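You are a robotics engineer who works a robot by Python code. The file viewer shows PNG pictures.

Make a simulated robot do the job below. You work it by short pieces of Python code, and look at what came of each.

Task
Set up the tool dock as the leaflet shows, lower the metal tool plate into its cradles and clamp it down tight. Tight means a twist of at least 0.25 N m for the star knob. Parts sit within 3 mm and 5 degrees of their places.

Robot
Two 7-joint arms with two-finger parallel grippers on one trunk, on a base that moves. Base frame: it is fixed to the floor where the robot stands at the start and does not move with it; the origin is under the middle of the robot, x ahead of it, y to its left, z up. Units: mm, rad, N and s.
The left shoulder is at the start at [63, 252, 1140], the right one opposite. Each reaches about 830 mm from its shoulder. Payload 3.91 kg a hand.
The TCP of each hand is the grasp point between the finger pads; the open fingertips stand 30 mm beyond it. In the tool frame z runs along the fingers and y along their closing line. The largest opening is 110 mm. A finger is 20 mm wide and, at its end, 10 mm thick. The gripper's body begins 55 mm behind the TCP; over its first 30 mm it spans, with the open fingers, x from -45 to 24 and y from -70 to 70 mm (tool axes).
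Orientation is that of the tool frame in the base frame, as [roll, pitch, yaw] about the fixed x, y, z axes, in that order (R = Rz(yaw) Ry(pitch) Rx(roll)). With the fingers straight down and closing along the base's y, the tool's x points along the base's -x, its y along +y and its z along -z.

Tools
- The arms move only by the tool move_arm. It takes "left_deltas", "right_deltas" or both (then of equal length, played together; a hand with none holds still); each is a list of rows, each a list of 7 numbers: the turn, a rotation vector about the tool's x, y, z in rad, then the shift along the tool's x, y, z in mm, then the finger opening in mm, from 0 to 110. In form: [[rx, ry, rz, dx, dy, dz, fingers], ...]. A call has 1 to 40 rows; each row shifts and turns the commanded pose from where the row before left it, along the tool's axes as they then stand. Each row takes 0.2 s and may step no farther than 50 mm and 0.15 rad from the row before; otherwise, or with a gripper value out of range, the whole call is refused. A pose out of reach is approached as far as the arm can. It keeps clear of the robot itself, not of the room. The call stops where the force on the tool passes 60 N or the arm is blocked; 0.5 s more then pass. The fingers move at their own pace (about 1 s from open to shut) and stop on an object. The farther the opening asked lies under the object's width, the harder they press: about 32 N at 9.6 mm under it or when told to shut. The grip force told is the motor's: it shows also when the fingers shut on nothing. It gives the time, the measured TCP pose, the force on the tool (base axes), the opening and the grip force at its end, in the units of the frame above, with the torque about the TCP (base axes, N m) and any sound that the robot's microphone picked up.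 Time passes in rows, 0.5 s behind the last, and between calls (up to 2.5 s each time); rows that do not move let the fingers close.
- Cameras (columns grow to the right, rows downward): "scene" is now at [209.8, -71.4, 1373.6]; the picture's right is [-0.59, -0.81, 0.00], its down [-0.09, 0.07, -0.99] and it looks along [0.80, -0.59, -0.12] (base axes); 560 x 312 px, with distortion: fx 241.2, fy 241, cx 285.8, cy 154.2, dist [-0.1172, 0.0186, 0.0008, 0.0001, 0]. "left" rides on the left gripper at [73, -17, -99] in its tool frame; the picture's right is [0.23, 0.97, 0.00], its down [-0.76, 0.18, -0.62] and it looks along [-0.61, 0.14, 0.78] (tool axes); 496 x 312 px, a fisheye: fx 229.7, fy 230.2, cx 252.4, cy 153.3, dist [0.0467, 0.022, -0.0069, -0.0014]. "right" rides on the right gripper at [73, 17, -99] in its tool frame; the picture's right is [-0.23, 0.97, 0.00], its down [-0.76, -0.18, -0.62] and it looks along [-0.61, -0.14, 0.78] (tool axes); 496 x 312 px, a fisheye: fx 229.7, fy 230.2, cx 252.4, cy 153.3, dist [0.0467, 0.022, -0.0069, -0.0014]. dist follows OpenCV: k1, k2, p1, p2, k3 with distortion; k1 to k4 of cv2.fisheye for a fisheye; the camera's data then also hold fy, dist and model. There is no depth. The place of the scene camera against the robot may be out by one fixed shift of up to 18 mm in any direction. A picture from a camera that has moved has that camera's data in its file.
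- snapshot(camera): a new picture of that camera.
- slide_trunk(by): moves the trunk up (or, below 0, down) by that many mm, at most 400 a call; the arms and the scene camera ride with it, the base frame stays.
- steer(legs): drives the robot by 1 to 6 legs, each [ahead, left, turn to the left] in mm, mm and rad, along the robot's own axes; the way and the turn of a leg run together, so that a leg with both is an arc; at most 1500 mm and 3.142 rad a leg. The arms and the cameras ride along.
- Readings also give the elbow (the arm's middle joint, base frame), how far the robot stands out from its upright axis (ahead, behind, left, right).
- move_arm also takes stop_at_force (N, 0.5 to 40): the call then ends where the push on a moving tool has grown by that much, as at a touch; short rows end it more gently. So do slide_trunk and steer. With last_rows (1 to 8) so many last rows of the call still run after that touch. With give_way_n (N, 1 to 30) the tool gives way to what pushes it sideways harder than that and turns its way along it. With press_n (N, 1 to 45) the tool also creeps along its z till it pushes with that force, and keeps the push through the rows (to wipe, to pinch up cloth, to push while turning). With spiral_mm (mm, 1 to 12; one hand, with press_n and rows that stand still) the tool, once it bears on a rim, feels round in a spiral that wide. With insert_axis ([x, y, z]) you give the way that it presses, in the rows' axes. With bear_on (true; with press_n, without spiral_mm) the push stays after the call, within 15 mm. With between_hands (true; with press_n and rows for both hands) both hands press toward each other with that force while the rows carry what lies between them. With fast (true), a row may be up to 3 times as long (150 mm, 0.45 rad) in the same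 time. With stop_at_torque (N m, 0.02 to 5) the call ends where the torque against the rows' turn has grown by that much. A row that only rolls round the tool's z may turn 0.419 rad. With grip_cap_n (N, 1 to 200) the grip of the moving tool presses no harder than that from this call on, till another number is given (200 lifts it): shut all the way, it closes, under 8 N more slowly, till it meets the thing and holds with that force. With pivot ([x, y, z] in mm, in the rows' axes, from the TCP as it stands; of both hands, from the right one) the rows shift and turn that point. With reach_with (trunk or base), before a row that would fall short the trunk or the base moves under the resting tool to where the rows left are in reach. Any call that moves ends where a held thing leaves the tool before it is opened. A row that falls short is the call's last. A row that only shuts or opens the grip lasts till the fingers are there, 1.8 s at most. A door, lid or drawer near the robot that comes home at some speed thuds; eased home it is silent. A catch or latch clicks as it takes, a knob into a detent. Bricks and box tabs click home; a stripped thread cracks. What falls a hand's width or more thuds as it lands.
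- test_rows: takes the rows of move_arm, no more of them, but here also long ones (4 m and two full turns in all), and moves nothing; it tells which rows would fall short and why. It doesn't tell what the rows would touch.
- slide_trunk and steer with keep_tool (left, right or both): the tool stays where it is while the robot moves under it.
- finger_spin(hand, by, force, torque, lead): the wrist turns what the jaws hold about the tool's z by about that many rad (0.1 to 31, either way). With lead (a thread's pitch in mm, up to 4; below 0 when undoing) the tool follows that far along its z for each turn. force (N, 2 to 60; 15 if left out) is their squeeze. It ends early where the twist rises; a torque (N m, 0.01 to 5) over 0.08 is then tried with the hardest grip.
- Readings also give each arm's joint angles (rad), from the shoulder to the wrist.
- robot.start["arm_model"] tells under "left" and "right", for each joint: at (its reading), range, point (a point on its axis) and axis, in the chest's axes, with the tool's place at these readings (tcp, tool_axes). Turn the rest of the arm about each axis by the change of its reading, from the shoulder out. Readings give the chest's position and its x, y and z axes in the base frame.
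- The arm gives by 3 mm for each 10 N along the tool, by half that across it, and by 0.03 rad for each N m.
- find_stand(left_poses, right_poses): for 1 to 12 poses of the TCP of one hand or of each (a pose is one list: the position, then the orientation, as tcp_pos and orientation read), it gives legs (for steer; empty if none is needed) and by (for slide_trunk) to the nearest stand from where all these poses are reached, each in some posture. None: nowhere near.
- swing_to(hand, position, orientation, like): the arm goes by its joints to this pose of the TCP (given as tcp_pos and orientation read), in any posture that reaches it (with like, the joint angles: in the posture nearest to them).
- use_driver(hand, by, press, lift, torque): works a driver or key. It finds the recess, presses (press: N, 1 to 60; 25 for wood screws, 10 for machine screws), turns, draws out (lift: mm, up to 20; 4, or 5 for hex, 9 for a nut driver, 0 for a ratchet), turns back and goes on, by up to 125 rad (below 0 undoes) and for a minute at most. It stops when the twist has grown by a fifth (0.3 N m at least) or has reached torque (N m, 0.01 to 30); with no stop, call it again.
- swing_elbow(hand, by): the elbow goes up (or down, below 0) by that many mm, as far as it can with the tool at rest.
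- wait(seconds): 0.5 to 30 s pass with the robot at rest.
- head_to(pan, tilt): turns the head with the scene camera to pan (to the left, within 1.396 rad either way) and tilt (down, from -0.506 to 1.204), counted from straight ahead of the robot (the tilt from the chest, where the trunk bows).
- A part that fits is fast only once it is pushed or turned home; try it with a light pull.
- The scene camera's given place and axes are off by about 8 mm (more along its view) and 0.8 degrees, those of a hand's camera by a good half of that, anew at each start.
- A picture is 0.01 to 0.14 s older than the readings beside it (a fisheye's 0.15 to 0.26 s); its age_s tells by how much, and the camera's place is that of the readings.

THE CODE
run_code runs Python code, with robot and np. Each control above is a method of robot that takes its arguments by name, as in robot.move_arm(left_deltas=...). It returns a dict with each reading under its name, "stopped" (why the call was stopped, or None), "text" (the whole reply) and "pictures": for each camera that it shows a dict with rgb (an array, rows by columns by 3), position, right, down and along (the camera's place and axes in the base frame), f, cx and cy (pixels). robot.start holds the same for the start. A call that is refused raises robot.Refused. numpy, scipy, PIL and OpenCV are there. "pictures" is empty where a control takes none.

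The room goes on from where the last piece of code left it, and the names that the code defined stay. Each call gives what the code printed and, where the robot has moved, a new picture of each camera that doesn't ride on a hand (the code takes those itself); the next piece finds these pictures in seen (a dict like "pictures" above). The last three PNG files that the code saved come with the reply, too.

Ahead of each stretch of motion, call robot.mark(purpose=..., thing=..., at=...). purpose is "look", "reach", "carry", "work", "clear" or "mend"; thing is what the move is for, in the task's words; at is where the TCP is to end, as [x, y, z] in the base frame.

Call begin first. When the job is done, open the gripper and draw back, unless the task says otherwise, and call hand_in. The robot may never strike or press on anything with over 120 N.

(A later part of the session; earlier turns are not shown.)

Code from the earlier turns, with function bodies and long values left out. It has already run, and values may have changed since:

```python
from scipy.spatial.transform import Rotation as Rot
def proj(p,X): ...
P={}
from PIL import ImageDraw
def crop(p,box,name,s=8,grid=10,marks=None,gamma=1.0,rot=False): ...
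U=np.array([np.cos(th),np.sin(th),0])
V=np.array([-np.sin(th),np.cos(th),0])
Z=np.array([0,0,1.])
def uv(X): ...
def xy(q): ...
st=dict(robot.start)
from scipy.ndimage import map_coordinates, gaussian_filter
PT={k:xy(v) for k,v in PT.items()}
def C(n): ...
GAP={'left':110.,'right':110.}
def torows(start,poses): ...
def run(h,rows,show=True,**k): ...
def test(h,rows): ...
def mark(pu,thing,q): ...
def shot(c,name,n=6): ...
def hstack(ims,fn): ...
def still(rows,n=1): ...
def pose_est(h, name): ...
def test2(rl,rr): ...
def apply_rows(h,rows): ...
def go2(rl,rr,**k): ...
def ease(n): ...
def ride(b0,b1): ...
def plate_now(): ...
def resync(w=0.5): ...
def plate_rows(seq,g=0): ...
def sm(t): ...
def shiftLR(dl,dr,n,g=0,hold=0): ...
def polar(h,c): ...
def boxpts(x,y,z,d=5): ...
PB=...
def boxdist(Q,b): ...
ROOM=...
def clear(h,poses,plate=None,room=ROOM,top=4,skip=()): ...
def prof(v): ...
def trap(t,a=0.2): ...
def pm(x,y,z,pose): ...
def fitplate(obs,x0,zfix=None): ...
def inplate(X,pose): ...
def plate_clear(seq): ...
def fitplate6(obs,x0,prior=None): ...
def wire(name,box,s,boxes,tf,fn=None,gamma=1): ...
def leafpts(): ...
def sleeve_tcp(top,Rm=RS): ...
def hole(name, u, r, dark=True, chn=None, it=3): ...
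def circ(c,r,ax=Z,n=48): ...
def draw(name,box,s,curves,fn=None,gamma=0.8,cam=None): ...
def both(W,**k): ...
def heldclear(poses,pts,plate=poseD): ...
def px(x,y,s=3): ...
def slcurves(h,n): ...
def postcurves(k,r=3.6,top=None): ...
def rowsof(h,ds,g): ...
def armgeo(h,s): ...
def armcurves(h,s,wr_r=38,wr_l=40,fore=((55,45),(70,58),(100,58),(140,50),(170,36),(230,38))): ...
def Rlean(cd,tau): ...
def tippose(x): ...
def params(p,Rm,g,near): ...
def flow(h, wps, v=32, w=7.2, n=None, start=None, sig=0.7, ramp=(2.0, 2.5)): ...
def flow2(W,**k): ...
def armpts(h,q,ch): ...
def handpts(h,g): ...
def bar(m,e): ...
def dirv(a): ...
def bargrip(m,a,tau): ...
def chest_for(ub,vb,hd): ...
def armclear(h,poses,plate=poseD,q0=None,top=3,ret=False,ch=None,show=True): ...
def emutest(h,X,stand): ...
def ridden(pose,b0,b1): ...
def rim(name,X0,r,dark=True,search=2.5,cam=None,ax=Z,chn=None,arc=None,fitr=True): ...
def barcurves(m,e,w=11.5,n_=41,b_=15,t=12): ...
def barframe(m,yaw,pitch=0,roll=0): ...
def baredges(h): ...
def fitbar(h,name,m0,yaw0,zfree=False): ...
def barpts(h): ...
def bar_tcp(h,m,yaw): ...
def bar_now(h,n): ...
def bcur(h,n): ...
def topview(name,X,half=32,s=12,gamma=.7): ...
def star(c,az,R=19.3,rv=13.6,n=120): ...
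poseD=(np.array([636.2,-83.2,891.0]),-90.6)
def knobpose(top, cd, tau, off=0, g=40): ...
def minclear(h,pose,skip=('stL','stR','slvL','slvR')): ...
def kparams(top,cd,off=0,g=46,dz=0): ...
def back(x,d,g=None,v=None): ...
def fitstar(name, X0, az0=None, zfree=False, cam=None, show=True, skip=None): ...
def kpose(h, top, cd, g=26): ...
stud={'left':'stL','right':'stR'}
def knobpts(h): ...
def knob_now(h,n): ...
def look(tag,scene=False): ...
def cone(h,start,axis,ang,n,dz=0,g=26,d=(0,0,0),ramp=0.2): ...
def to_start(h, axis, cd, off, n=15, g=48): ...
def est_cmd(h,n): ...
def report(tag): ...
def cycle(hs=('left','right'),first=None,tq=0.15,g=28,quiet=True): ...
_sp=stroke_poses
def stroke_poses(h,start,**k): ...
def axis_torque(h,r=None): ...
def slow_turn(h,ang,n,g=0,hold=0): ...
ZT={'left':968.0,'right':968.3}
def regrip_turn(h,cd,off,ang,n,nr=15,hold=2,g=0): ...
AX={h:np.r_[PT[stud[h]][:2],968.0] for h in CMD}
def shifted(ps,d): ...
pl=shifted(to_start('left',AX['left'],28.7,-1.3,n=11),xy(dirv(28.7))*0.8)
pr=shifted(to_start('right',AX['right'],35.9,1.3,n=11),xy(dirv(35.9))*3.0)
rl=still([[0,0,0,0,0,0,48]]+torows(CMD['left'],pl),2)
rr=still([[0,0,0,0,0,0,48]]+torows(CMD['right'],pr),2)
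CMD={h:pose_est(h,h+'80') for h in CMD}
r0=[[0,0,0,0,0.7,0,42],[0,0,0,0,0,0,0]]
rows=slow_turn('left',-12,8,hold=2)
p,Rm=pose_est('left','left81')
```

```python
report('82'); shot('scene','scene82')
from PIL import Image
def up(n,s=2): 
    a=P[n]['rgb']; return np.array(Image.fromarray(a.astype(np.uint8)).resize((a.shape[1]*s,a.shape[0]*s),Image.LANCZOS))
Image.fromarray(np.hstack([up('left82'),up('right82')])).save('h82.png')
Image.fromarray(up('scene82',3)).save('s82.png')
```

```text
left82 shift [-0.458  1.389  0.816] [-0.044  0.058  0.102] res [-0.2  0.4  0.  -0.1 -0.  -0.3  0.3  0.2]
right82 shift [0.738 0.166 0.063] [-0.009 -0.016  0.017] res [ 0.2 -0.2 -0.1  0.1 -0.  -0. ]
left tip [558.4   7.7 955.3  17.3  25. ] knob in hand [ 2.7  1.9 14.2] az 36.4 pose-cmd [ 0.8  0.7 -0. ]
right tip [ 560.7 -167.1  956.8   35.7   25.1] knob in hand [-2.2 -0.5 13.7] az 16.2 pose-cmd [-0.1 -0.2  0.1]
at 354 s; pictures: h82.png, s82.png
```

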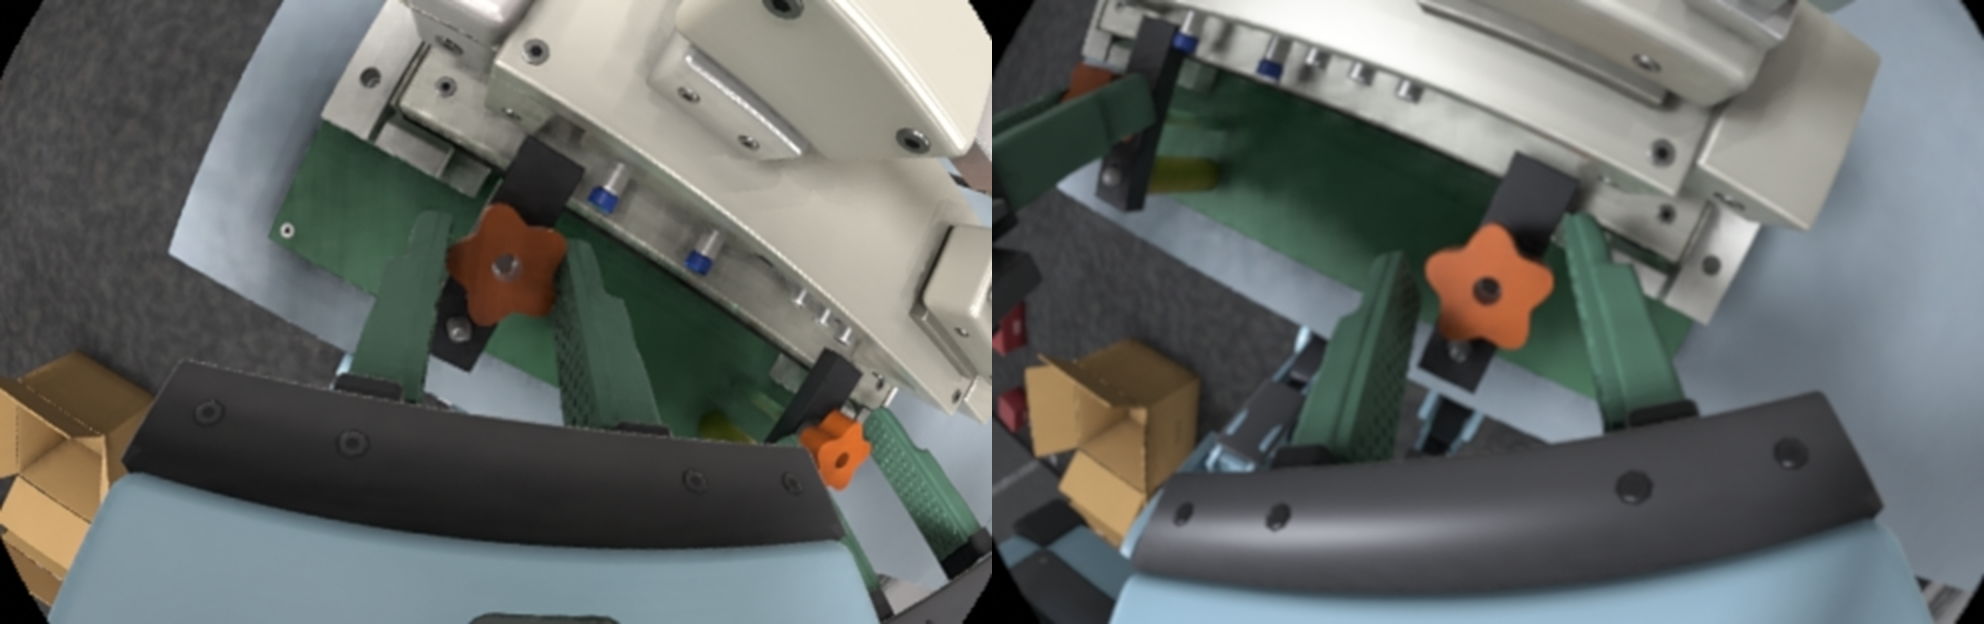

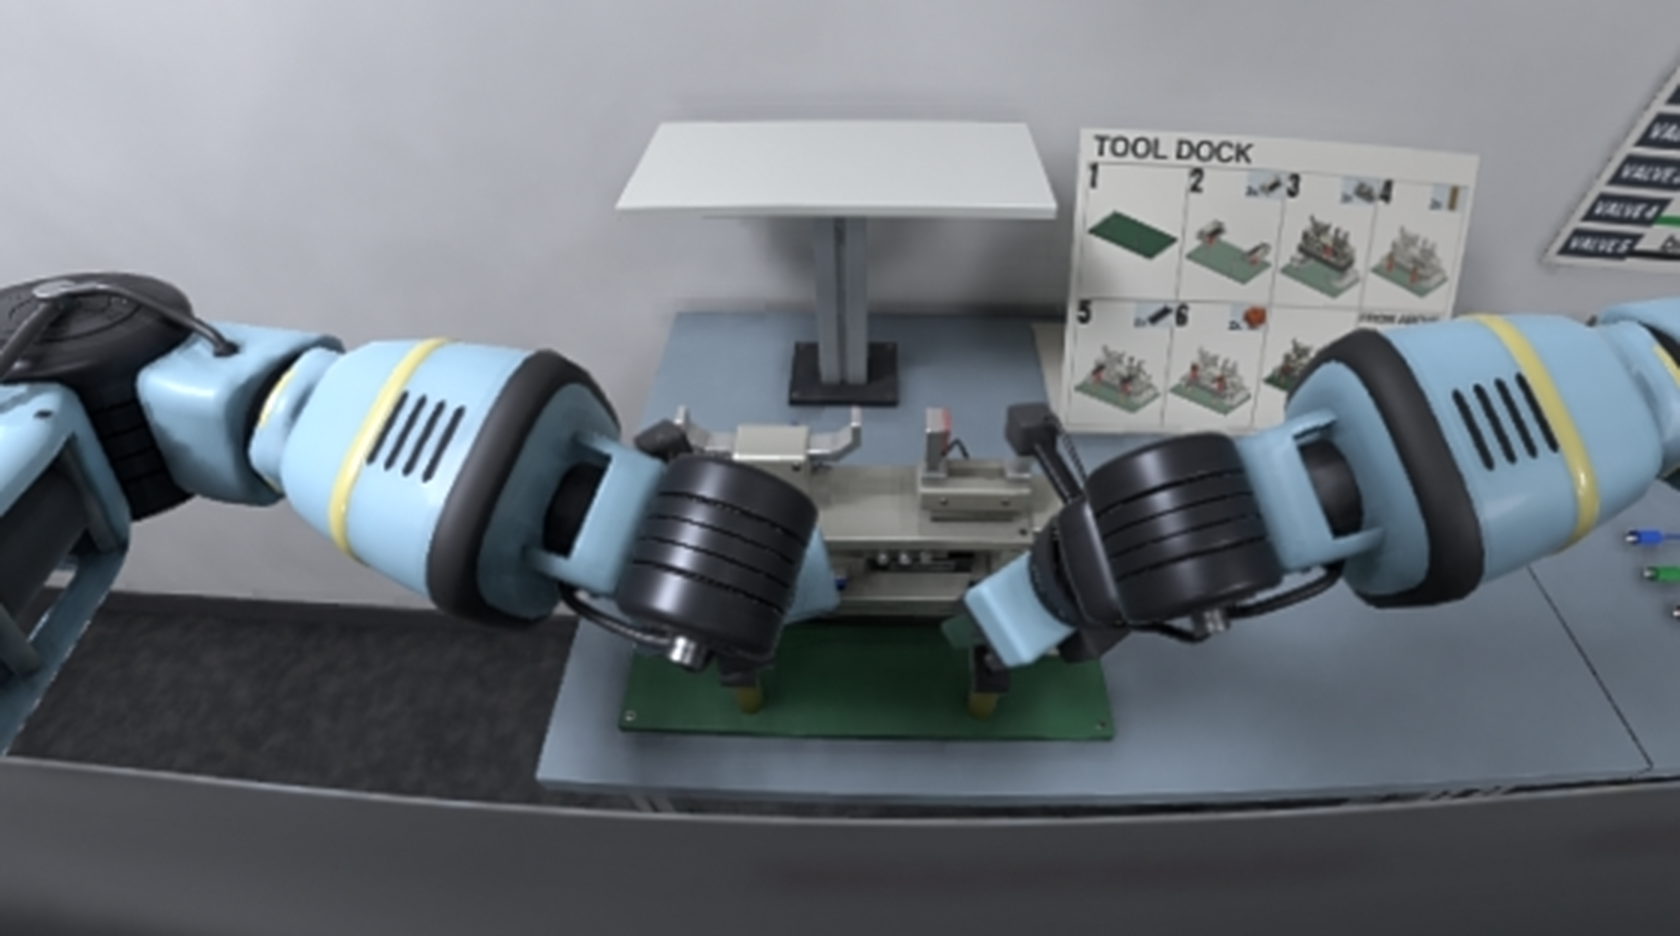

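```python
CMD['left']=pose_est('left','left82')
x0=params(*CMD['left'],48,0); print(x0.round(1))
wl=[back(x0,30,48,14),list(back(x0,52,48)[:6])+[22],[535,70,1018,10,25,48,30],[540,170,1030,0,25,48,34]]
GAP['left']=48
psl=flow('left',wl)
GAP['left']=0
rl=[[0,0,0,0,0,0,48]]+torows(CMD['left'],psl)
clear('left',psl,poseD); armclear('left',psl); test('left',rl)
for p,Rm,g in psl: print(params(p,Rm,g,0).round(1))
print(ROOM)
```

```text
[558.4   7.7 955.3  17.3  25.   48. ]
left [((15.0, 0), ('finger', 'stL')), ((15.2, 0), ('finger', 'barL')), ((17.6, 0), ('finger', 'fit')), ((27.4, 0), ('finger', 'slvL'))]
 arm left [((94, 0), ('wrist', 'horn')), ((95, 0), ('wrist', 'hbody')), ((102, 0), ('fore', 'horn'))] q [ 1.86  1.13 -1.8   2.48 -2.03  1.38  1.41] elbow [ 368.  461. 1265.] err 9.2
12 rows: left hand would fall short: row 10, 11 (row 10: joint 4 at its end (1 is at the shoulder); short by 22.0 mm and 0.035 rad; the last pose is in reach with the trunk moved by -200.0 mm; with reach_with the robot looks for a place from which the rows are in reach)
[556.6   7.1 959.4  17.3  25.   48. ]
[552.1   5.7 969.5  17.3  25.   48. ]
[546.    4.  983.1  17.2  25.   48. ]
[540.7   9.3 996.2  16.5  25.   48. ]
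[ 537.1   25.1 1006.8   14.8   25.    48. ]
[ 535.9   51.  1013.4   12.    25.    48. ]
[ 536.    80.  1018.6    9.    25.    48. ]
[ 537.   110.4 1022.9    6.    25.    48. ]
[ 538.6  141.8 1026.6    2.8   25.    48. ]
[ 539.6  162.2 1029.1    0.8   25.    48. ]
[ 540.  170. 1030.   -0.   25.   48.]
{'shelf': ((832, 997), (-237, 126), (1110.5, 1122)), 'stR': ((518, 560), (-177, -165), (860, 956)), 'stL': ((519, 562), (-1, 11), (860, 956)), 'crL': ((572, 703), (20, 95), (860, 913)), 'crR': ((570, 700), (-262, -188), (860, 913)), 'table': ((462, 1025), (-900, 165), (800, 861)), 'board': ((501, 718), (-275, 107), (860, 872)), 'column': ((895, 942), (-82, -30), (860, 1112)), 'foot': ((868, 968), (-116, 7), (860, 870)), 'slvL': ((515, 536), (-5, 16), (860, 930)), 'slvR': ((514, 534), (-181, -160), (860, 930)), 'barL': ((512, 598), (-7, 18), (929, 942.5)), 'barR': ((510, 596), (-183, -159), (929, 942.5))}
at 354 s; pictures: scene
```

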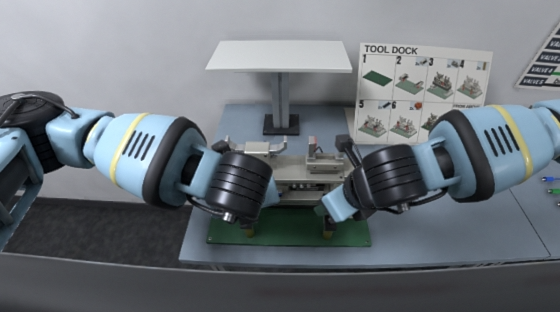

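```python
wl=[back(x0,28,48,14),list(back(x0,46,48)[:6])+[22],[543,80,1000,10,21,48,30],[560,215,1000,0,10,48,34]]
GAP['left']=48
psl=flow('left',wl)
GAP['left']=0
rl=[[0,0,0,0,0,0,48]]+torows(CMD['left'],psl)
clear('left',psl,poseD,top=6); armclear('left',psl); test('left',rl)
for p,Rm,g in psl: print(params(p,Rm,g,0).round(1))
print(PB)
```

```text
left [((15.0, 0), ('finger', 'stL')), ((15.2, 0), ('finger', 'barL')), ((17.6, 0), ('finger', 'fit')), ((27.4, 0), ('finger', 'slvL')), ((29.3, 0), ('finger', 'bridge')), ((30.1, 0), ('finger', 'legs'))]
 arm left [((94, 0), ('wrist', 'horn')), ((95, 0), ('wrist', 'hbody')), ((102, 0), ('fore', 'horn'))] q [ 1.76  1.19 -1.73  2.26 -1.81  1.38  1.1 ] elbow [ 352.  470. 1250.] err 0.0
13 rows: every row is in reach
[556.6   7.1 959.4  17.3  25.   48. ]
[552.    5.7 969.6  17.3  25.   48. ]
[546.2   5.4 982.9  17.1  24.9  48. ]
[542.4  14.8 992.8  16.1  24.4  48. ]
[541.2  35.1 998.1  14.2  23.3  48. ]
[542.6  63.3 999.2  11.6  21.8  48. ]
[545.   92.8 999.8   9.1  19.8  48. ]
[ 548.5  123.7 1000.     6.8   17.4   48. ]
[ 552.5  155.2 1000.     4.4   14.9   48. ]
[ 556.4  186.7 1000.     2.1   12.3   48. ]
[ 559.   207.1 1000.     0.6   10.6   48. ]
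[ 560.  215. 1000.   -0.   10.   48.]
{'base': ((-149, 149), (-50, 50), (0, 39)), 'bridge': ((-119, 119), (-35, 35), (85, 97.5)), 'pblk': ((119, 155), (-27, 28), (61, 96)), 'hblk': ((-149, -119), (-30, 30), (55, 101.5)), 'pbody': ((35, 116), (-20, 20), (97, 135)), 'pf1': ((100, 115), (-11, 11), (140, 183.5)), 'pf2': ((38, 53), (-11, 11), (140, 183.5)), 'hbody': ((-91, -42), (-19, 19), (97, 160)), 'horn': ((-128, -5), (-10, 8), (140, 184)), 'hose': ((-75, 80), (20, 62), (45, 135)), 'legs': ((-116, 116), (-31, 31), (39, 85)), 'fit': ((-72, -15), (-50, -25), (46, 58))}
at 354 s; pictures: scene
```

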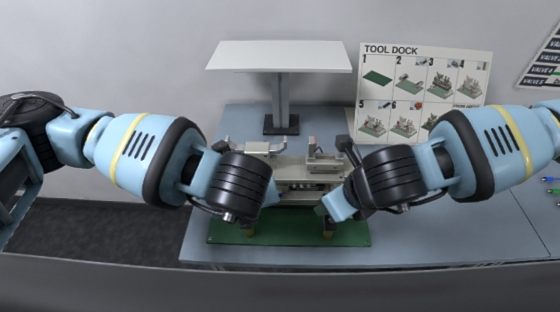

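```python
mark('clear','left star knob',uv(psl[-1][0]))
r=run('left',rl)
if not r['stopped']: apply_rows('left',rl)
shot('right','right83'); shot('left','left83')
Image.fromarray(np.hstack([up('left83'),up('right83')])).save('h83.png')
```

```text
t 357.1 stopped: None
  >> left joints allow a turn about the tool's z of: [4.014, -1.92]
  left uvz [ 555.8  215.1 1025.2] F [-0.4  0.5  0.6] T [ 0.   -0.03 -0.03] gap 48.2 grip 0.1 q [ 1.75  1.19 -1.73  2.26 -1.81  1.37  1.08]
  right uvz [ 550.  -174.4  980. ] F [-0.4  0.5 -0.7] T [-0.01 -0.   -0.03] gap 48.4 grip 0.1 q [ 1.8   0.64 -2.    2.29 -2.23  1.06  1.23]
at 357 s; pictures: scene, h83.png
```

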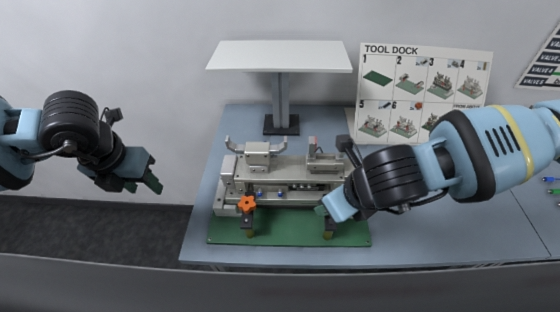

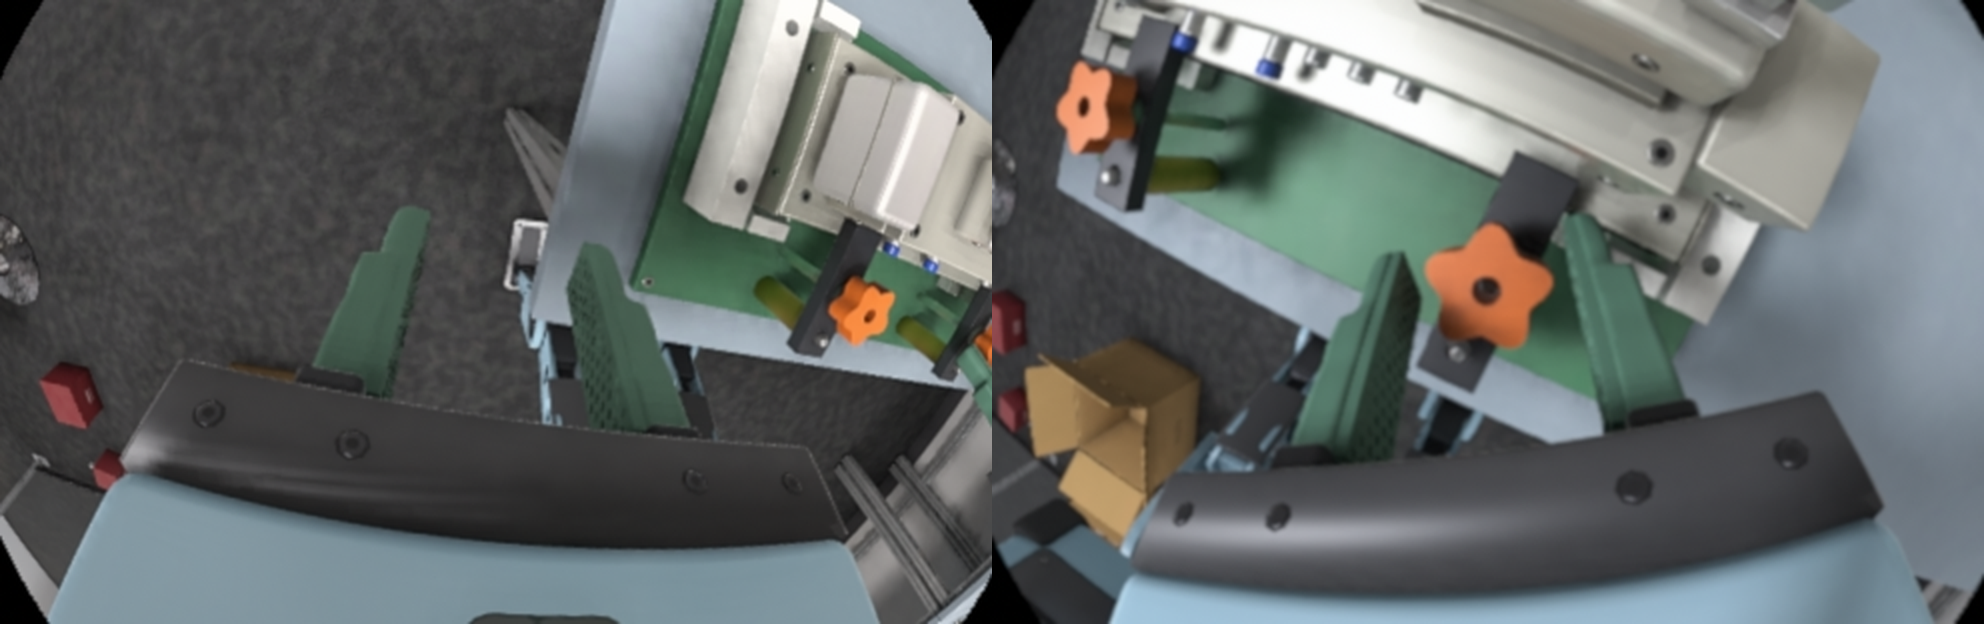

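```python
h='right'
keep=CMD[h]
r0=[[0,0,0,0,0.8,0,0],[0,0,0,0,0,0,0]]
apply_rows(h,r0)
rt=slow_turn(h,-68,20,g=0,hold=3)
CMD[h]=keep
rows=r0+rt
p,Rm=keep; ps=[]
for r_ in rows:
    p=p+Rm@np.array(r_[3:6]); Rm=Rm@Rot.from_rotvec(r_[:3]).as_matrix(); ps.append((p,Rm,35))
clear(h,ps,poseD); armclear(h,ps)
t=robot.test_rows(right_deltas=rows)['text']; print(t)
assert t.startswith('every row')
mark('work','right star knob',uv(ps[-1][0]))
r=run(h,rows,grip_cap_n=200,stop_at_torque=0.6)
if not r['stopped']: apply_rows(h,rows)
print('axis torque',axis_torque(h), st['right_mean force'])
n='right84'; shot(h,n); shot('left','left84')
Image.fromarray(np.hstack([up('left84'),up('right84')])).save('h84.png')
```

```text
right [((5.5, 1), ('finger', 'stR')), ((9.1, 0), ('finger', 'barR')), ((19.2, 1), ('finger', 'legs')), ((19.9, 1), ('finger', 'bridge'))]
 arm right [((78, 1), ('wrist', 'pf1')), ((81, 24), ('wrist', 'pf2')), ((90, 24), ('fore', 'pf1'))] q [ 1.64  0.37 -1.81  2.13 -2.1   1.7   2.36] elbow [ 519. -426. 1216.] err 0.0
every row is in reach
t 362.6 stopped: stopped in row 19 (right hand): the torque grew by the amount asked; the commanded pose is now the measured one
  >> right joints allow a turn about the tool's z of: [1.222, -5.585]
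  >> stopped in row 19 (right hand): the torque grew by the amount asked; the commanded pose is now the measured one
  left uvz [ 555.9  214.8 1025.2] F [ 0.6  0.1 -0.2] T [-0.01 -0.01  0.  ] gap 48.2 grip 0.1 q [ 1.75  1.19 -1.73  2.26 -1.81  1.37  1.09]
  right uvz [ 547.3 -170.5  980.6] F [-0.1  1.  -0.5] T [ 0.03  0.   -0.24] gap 34.0 grip 31.6 q [ 1.66  0.42 -1.85  2.2  -2.17  1.6   2.17]
axis torque -0.24705577228245362 [-0.27, -0.01, -0.08]
at 363 s; pictures: scene, h84.png
```

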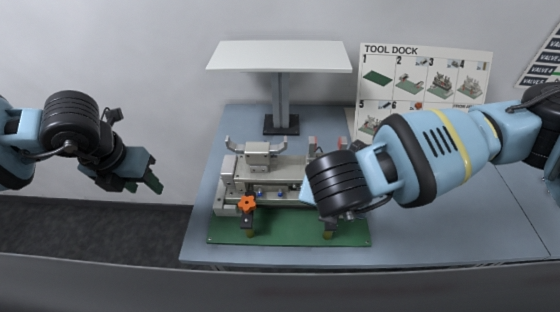

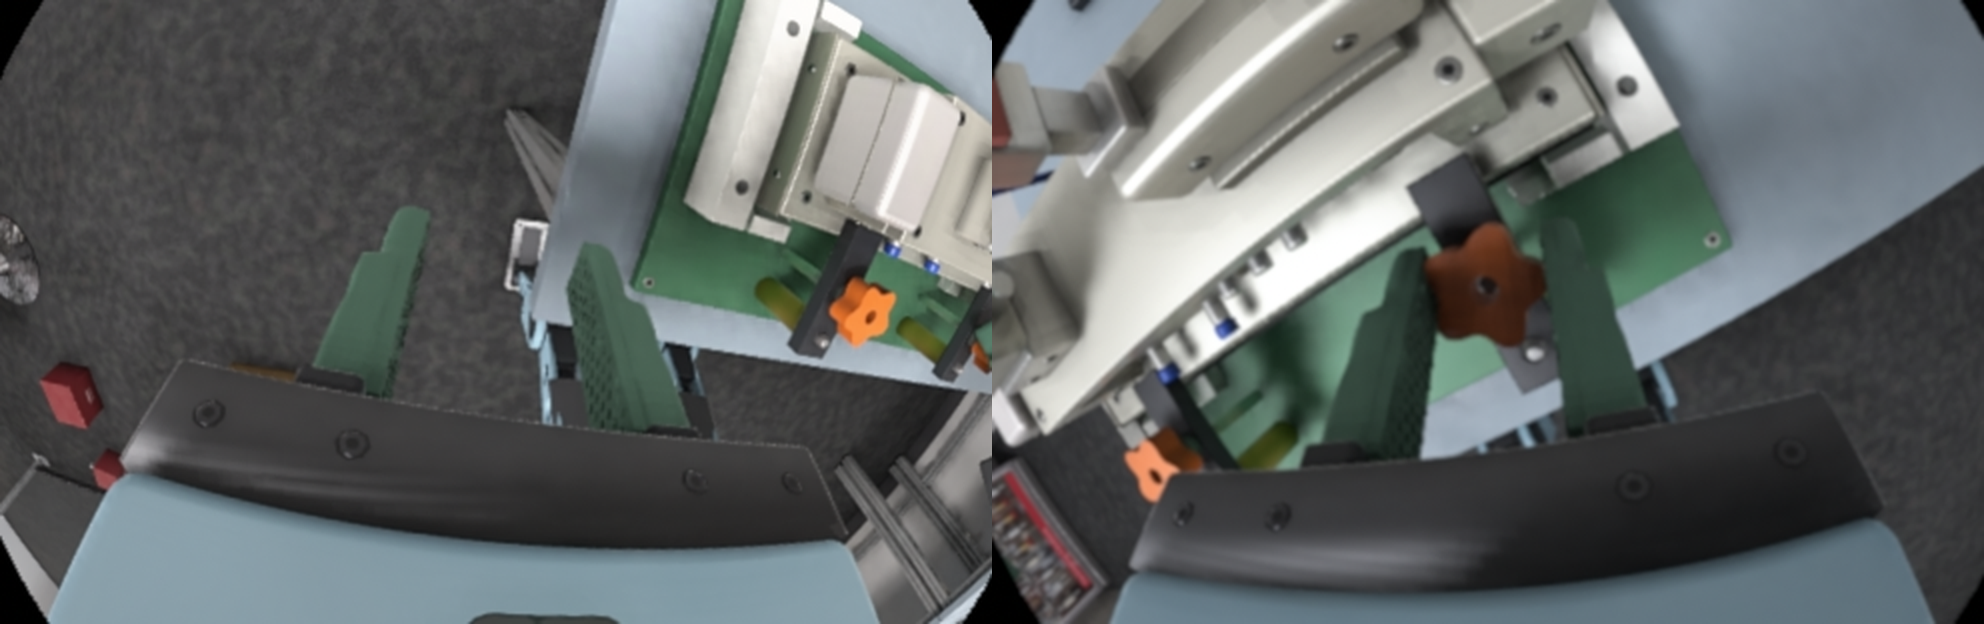

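```python
look('85')
p,Rm=pose_est('right','right85'); X,az=fitstar('right85',AX['right'])
print('tip',params(p,Rm,0,0).round(1),'knob in hand',(Rm.T@(X-p)).round(1),'az',az%72)
print(r['text'])
```

```text
left85 shift [ 0.2   -0.181 -0.957] [0.012 0.044 0.057] res [ 0.1  0.2 -0.2 -0.5 -0.1 -0.1  0.3  0.4]
right85 shift [ 0.795 -1.944 -0.359] [ 0.022 -0.014 -0.058] res [ 0.1 -0.   0.1  0.   0.1 -0.1 -0.3  0.2]
right85 star [ 555.52 -171.05  968.  ] az 36.4 score 0.392
tip [ 560.5 -174.3  956.3  -18.6   24.9    0. ] knob in hand [-0.3 -1.4 14. ] az 36.37119878881954
time_s: 362.6
left_tcp_pos: [581.5, 130.3, 1025.2]
left_orientation: [3.138, -0.176, -0.162]
left_ft_force: [0.6, 0.0, -0.2]
left_torque: [-0.01, -0.01, 0.0]
left_finger_gap: 48.2
left_gripper_force: 0.1
left_joint angles: [1.752, 1.192, -1.73, 2.264, -1.812, 1.368, 1.086]
left_elbow: [418.3, 411.9, 1249.3]
right_tcp_pos: [516.1, -249.5, 980.6]
right_orientation: [3.141, -0.433, -0.47]
right_ft_force: [0.0, 1.0, -0.5]
right_torque: [0.03, 0.0, -0.24]
right_finger_gap: 34.0
right_gripper_force: 31.6
right_joint angles: [1.665, 0.419, -1.848, 2.197, -2.168, 1.604, 2.166]
right_elbow: [445.3, -512.0, 1221.1]
right joints allow a turn about the tool's z of: [1.222, -5.585]
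trunk travel left (down, up): [-505.0, 9.0]
robot x, y, heading: [174.0, -111.6, -0.148]
stands out: [446.0, 280.0, 618.0, 427.0]
chest position: [167.3, -105.9, 1256.4]
chest axes: [[0.9758, -0.1463, -0.1627], [0.1483, 0.9889, -0.0001], [0.1609, -0.024, 0.9867]]
head pan, tilt: [-0.002, 0.852]
stopped in row 19 (right hand): the torque grew by the amount asked; the commanded pose is now the measured one
at 363 s; pictures: none, as the robot has not moved
```

```python
h='right'
CMD[h]=pose_est(h,'right85')
rows=slow_turn(h,-14,10,g=0,hold=3)
t=robot.test_rows(right_deltas=rows)['text']; print(t)
assert t.startswith('every row')
r=run(h,rows,stop_at_torque=1.05)
if not r['stopped']: apply_rows(h,rows)
print('axis torque',axis_torque(h), st['right_mean force'])
look('86')
p,Rm=pose_est('right','right86'); X,az=fitstar('right86',AX['right'])
print('tip',params(p,Rm,0,0).round(1),'knob in hand',(Rm.T@(X-p)).round(1),'az',az%72)
Image.fromarray(np.hstack([up('left86'),up('right86')])).save('h86.png')
```

```text
every row is in reach
t 366.0 stopped: None
  >> right joints allow a turn about the tool's z of: [0.873, -5.585]
  left uvz [ 555.7  215.1 1025.1] F [ 0.2  0.2 -0.3] T [0. 0. 0.] gap 48.2 grip 0.0 q [ 1.75  1.19 -1.73  2.26 -1.81  1.37  1.09]
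  right uvz [ 548.6 -168.8  979.7] F [-1.   2.3 -0.3] T [ 0.05 -0.    0.42] gap 34.0 grip 31.7 q [ 1.63  0.38 -1.8   2.14 -2.11  1.7   2.35]
axis torque 0.40884349883565824 [-0.36, 2.48, 0.15]
left86 shift [ 0.225 -0.265 -0.642] [0.008 0.056 0.06 ] res [ 0.1  0.2 -0.3 -0.3  0.  -0.2  0.3  0.4]
right86 shift [ 1.138 -0.798 -0.892] [ 0.002 -0.034 -0.014] res [ 0.1 -0.1  0.1  0.  -0.  -0.  -0.3 -0. ]
right86 star [ 555.54 -171.    968.  ] az 24.1 score 0.366
tip [ 559.8 -175.5  956.6  -31.2   25.     0. ] knob in hand [-0.6 -1.6 14.2] az 24.142103334212834
at 366 s; pictures: scene, h86.png
```

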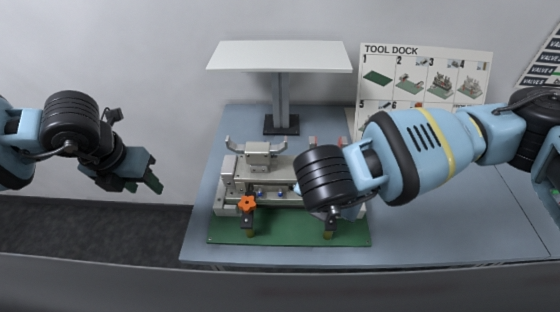

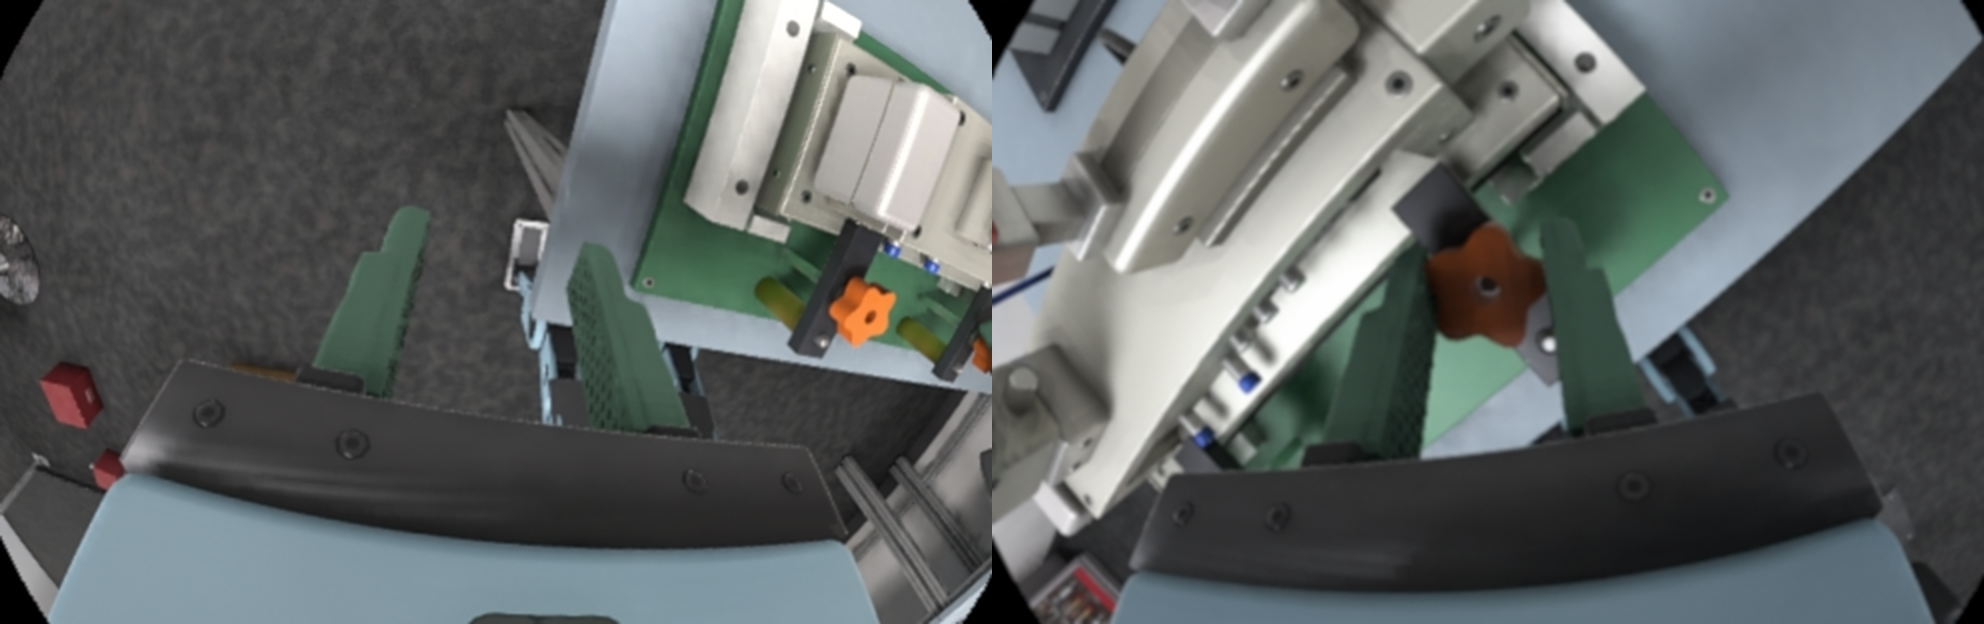

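```python
h='right'
CMD[h]=pose_est(h,'right86')
x0=params(*CMD[h],48,0); print(x0.round(1))
wr=[back(x0,28,48,14),list(back(x0,46,48)[:6])+[22],[543,-245,1000,-20,21,48,30],[558,-380,1000,-5,10,48,34]]
GAP[h]=48
psr=flow(h,wr)
GAP[h]=0
rr=[[0,0,0,0,0,0,48]]+torows(CMD[h],psr)
clear(h,psr,poseD,top=6); armclear(h,psr); test(h,rr)
for p,Rm,g in psr: print(params(p,Rm,g,0).round(1))
```

```text
[ 559.8 -175.5  956.6  -31.2   25.    48. ]
right [((13.1, 0), ('finger', 'stR')), ((15.2, 0), ('finger', 'barR')), ((19.9, 0), ('finger', 'bridge')), ((20.6, 0), ('finger', 'legs')), ((27.7, 0), ('finger', 'slvR')), ((30.7, 0), ('finger', 'base'))]
 arm right [((84, 0), ('wrist', 'pf2')), ((91, 0), ('wrist', 'pf1')), ((94, 0), ('fore', 'pf1'))] q [ 1.78  1.2  -1.76  2.27 -1.82  1.38  1.19] elbow [ 350. -631. 1255.] err 0.0
13 rows: every row is in reach
[ 558.2 -174.4  960.8  -31.2   25.    48. ]
[ 554.1 -172.   971.1  -31.2   25.    48. ]
[ 548.8 -170.4  984.3  -31.    24.9   48. ]
[ 545.  -178.9  994.   -29.4   24.4   48. ]
[ 543.1 -199.1  998.9  -26.5   23.3   48. ]
[ 543.4 -227.4  999.6  -22.6   21.8   48. ]
[ 544.9 -257.1  999.9  -18.8   19.9   48. ]
[ 547.8 -288.1 1000.   -15.2   17.5   48. ]
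[ 551.3 -319.8 1000.   -11.7   14.9   48. ]
[ 554.8 -351.5 1000.    -8.2   12.3   48. ]
[ 557.1 -372.1 1000.    -5.9   10.6   48. ]
[ 558. -380. 1000.   -5.   10.   48.]
at 366 s; pictures: scene
```

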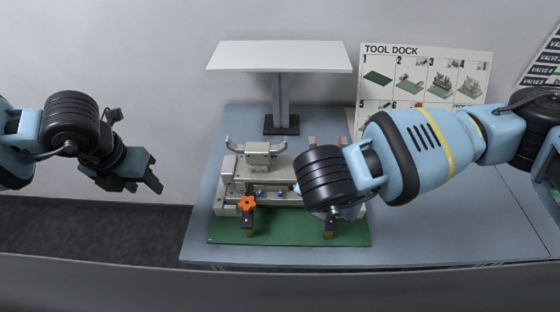

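```python
mark('clear','right star knob',uv(psr[-1][0]))
r=run('right',rr)
if not r['stopped']: apply_rows('right',rr)
look('87',scene=True)
shot('scene','scene87',12)
Image.fromarray(np.hstack([up('left87'),up('right87')])).save('h87.png')
crop(P['scene87'],(195,120,385,255),'s87.png',s=8,grid=0)
crop(P['scene87'],(350,38,498,150),'l87.png',s=10,grid=0)
```

```text
t 369.3 stopped: None
  >> right joints allow a turn about the tool's z of: [1.745, -4.189]
  left uvz [ 555.8  215.  1025. ] F [-0.4 -0.3  0.1] T [ 0.02 -0.01 -0.03] gap 48.2 grip 0.0 q [ 1.75  1.19 -1.73  2.26 -1.81  1.37  1.09]
  right uvz [ 548.8 -379.6 1024.4] F [-0.6  0.6  1. ] T [ 0.01 -0.06  0.01] gap 48.2 grip 0.1 q [ 1.76  1.2  -1.74  2.28 -1.82  1.38  1.21]
left87 shift [ 0.136 -0.408 -0.447] [0.003 0.062 0.06 ] res [ 0.1  0.2 -0.1 -0.3 -0.1 -0.2  0.2  0.4]
right87 shift [-0.244  3.373 -2.908] [ 0.025 -0.31   0.079] res [ 1.4  0.2  0.6  0.5 -0.6  1.2 -1.7 -2.5]
at 369 s; pictures: scene, h87.png, s87.png, l87.png
```

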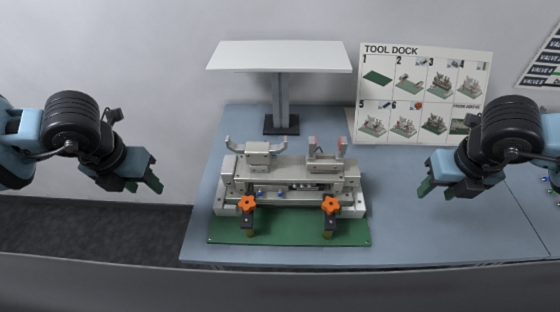

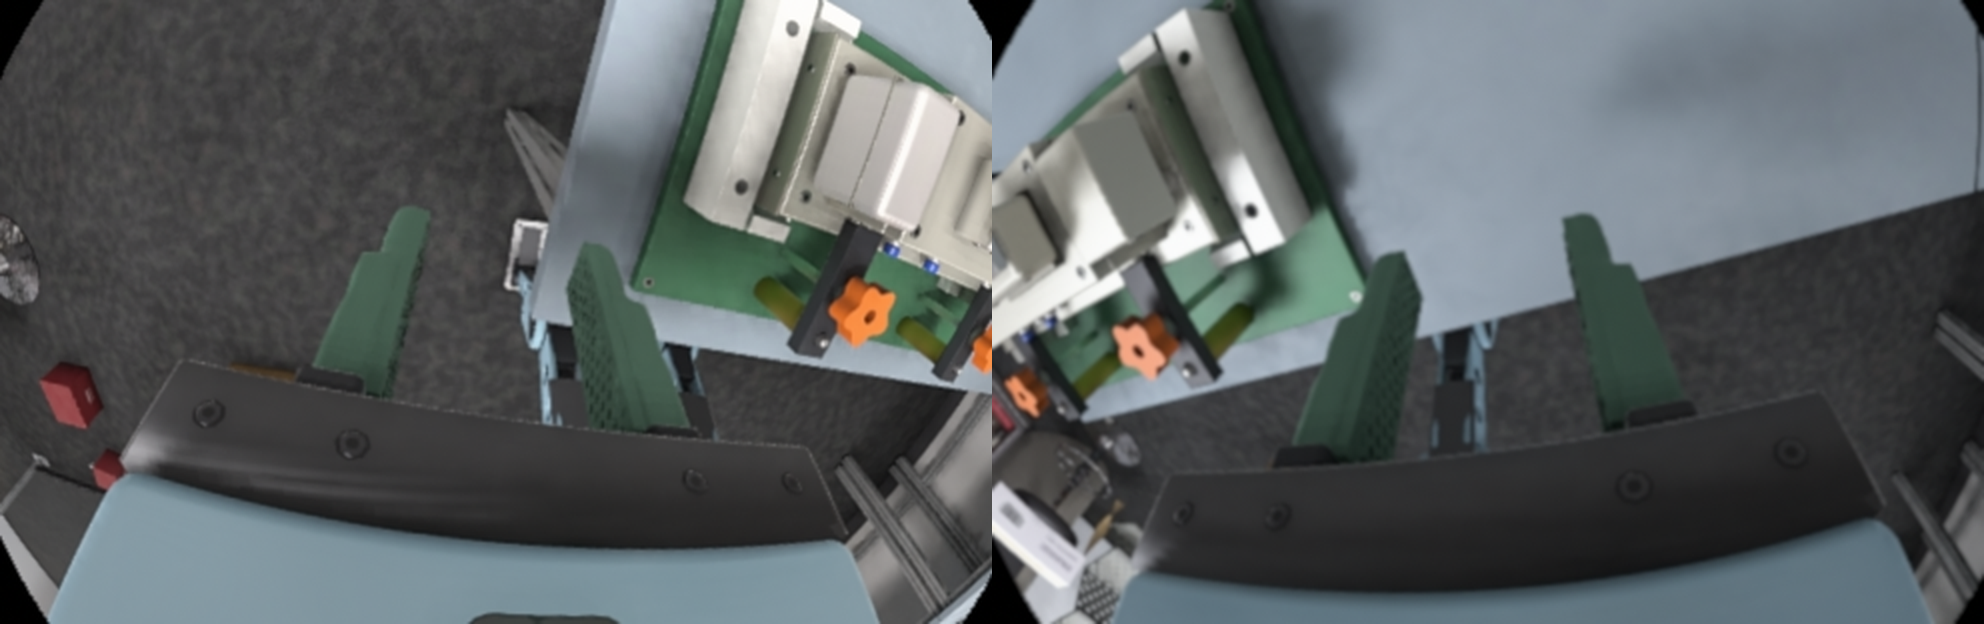

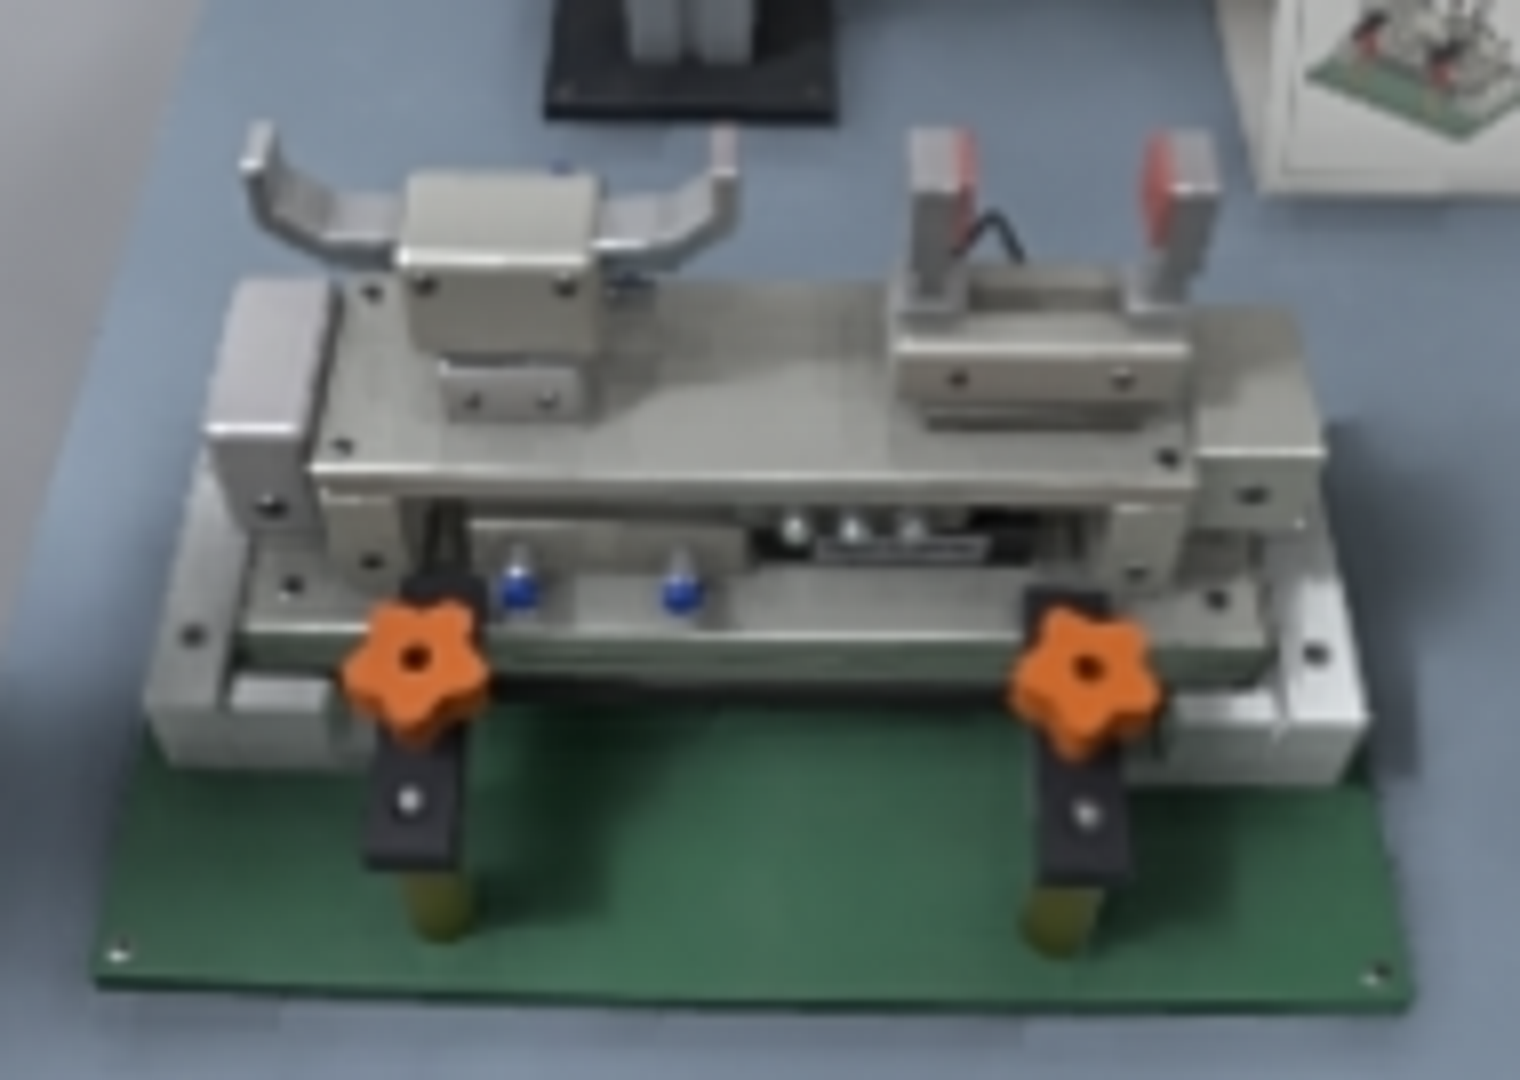

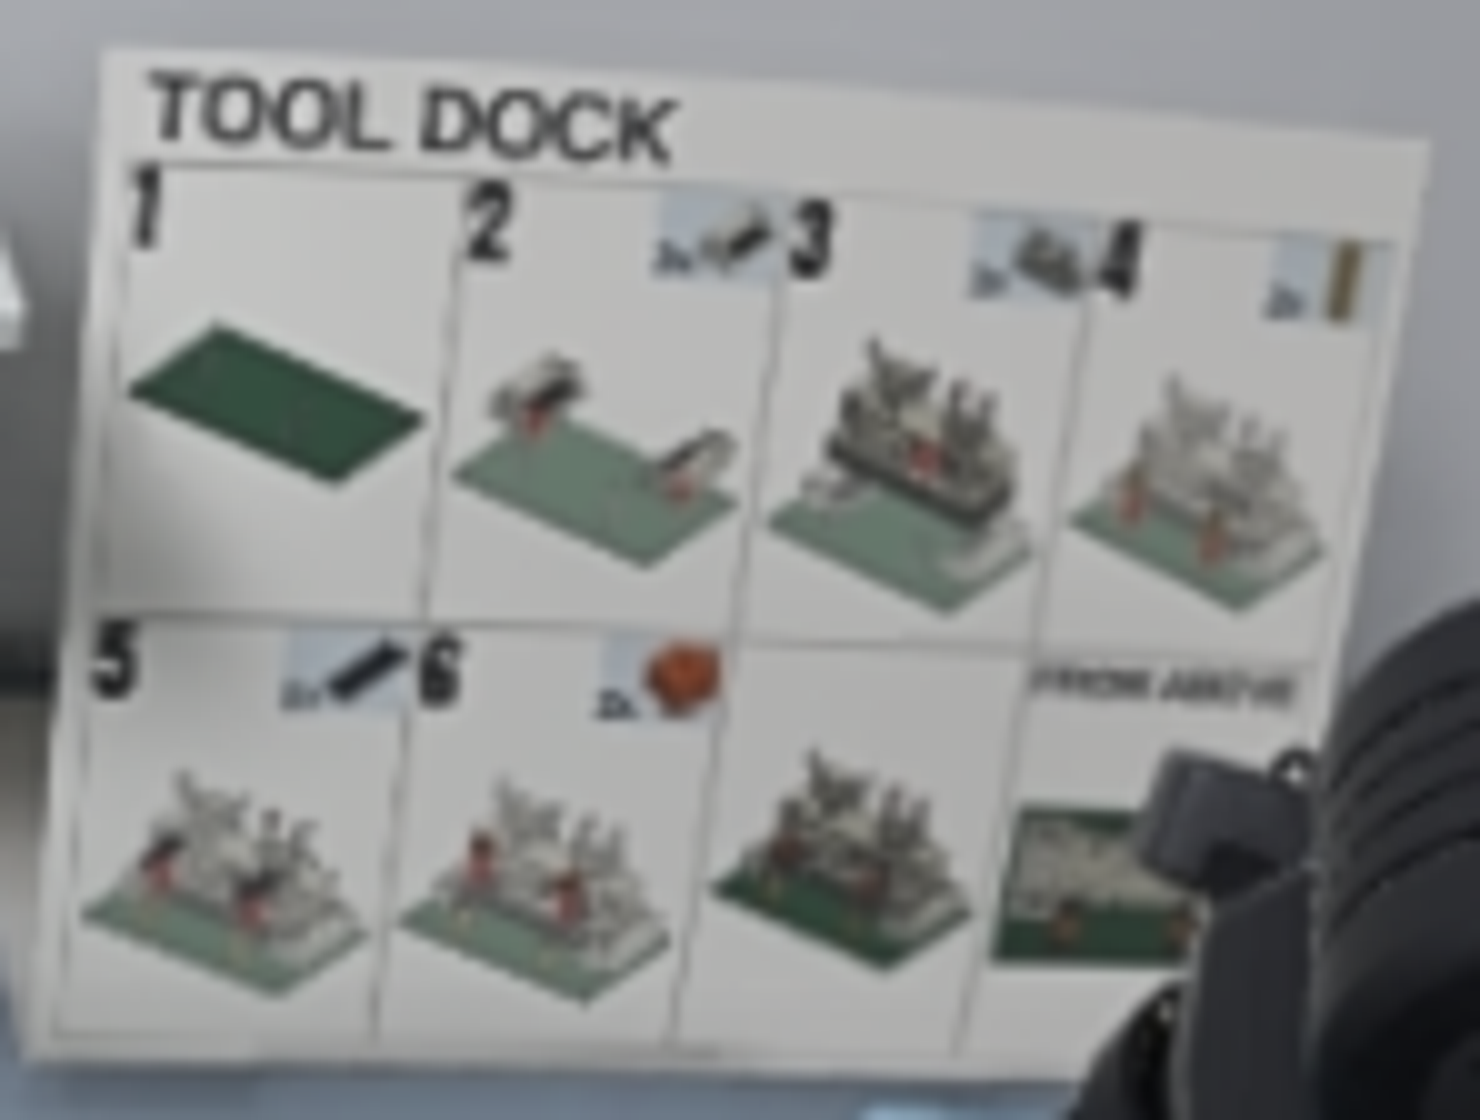

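```python
from scipy.optimize import least_squares
def onz_(c,px,z,x0):
    s=least_squares(lambda q:np.ravel(proj(c,xy([q[0],q[1],z])))-np.array(px),x0); return s.x
def barrect(name,cu,cv):
    c=C(name); g=gaussian_filter(np.log(c['rgb'].astype(float).mean(2)+8),0.6)
    ims=[]
    us=np.arange(612,500,-0.2); vs=np.arange(cv+30,cv-30,-0.2)
    UU,VV=np.meshgrid(us,vs,indexing='ij')
    X=UU.reshape(-1,1)*U+VV.reshape(-1,1)*V+Z*942.3
    q=proj(c,X)
    im=np.stack([map_coordinates(c['rgb'][...,k].astype(float),q[:,::-1].T,order=3) for k in range(3)],-1).reshape(len(us),len(vs),3)
    im=Image.fromarray((255*(np.clip(im,0,255)/255)**0.6).astype(np.uint8)); d=ImageDraw.Draw(im)
    for dv in(-11,11):
        d.line([(30-dv-0.0106*0)*5+(-0.0106*(612-cu))*-5,0,(30-dv)*5+(-0.0106*(500-cu))*-5,len(us)],fill=(0,255,255))
    return im
hstack([barrect('left82',556.4,5.6),barrect('left87',556.4,5.6),barrect('right83',554.5,-171) if False else barrect('right85',554.5,-171),barrect('right86',554.5,-171),barrect('right87',554.5,-171)],'bars.png')
for h,n in(('left','left87'),('right','right87')):
    fitstar(n,AX[h])
```

```text
left87 star [557.97   8.19 968.  ] az 28.2 score 0.169
right87 star [ 555.   -174.98  968.  ] az 21.5 score 0.141
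at 369 s; pictures: bars.png
```

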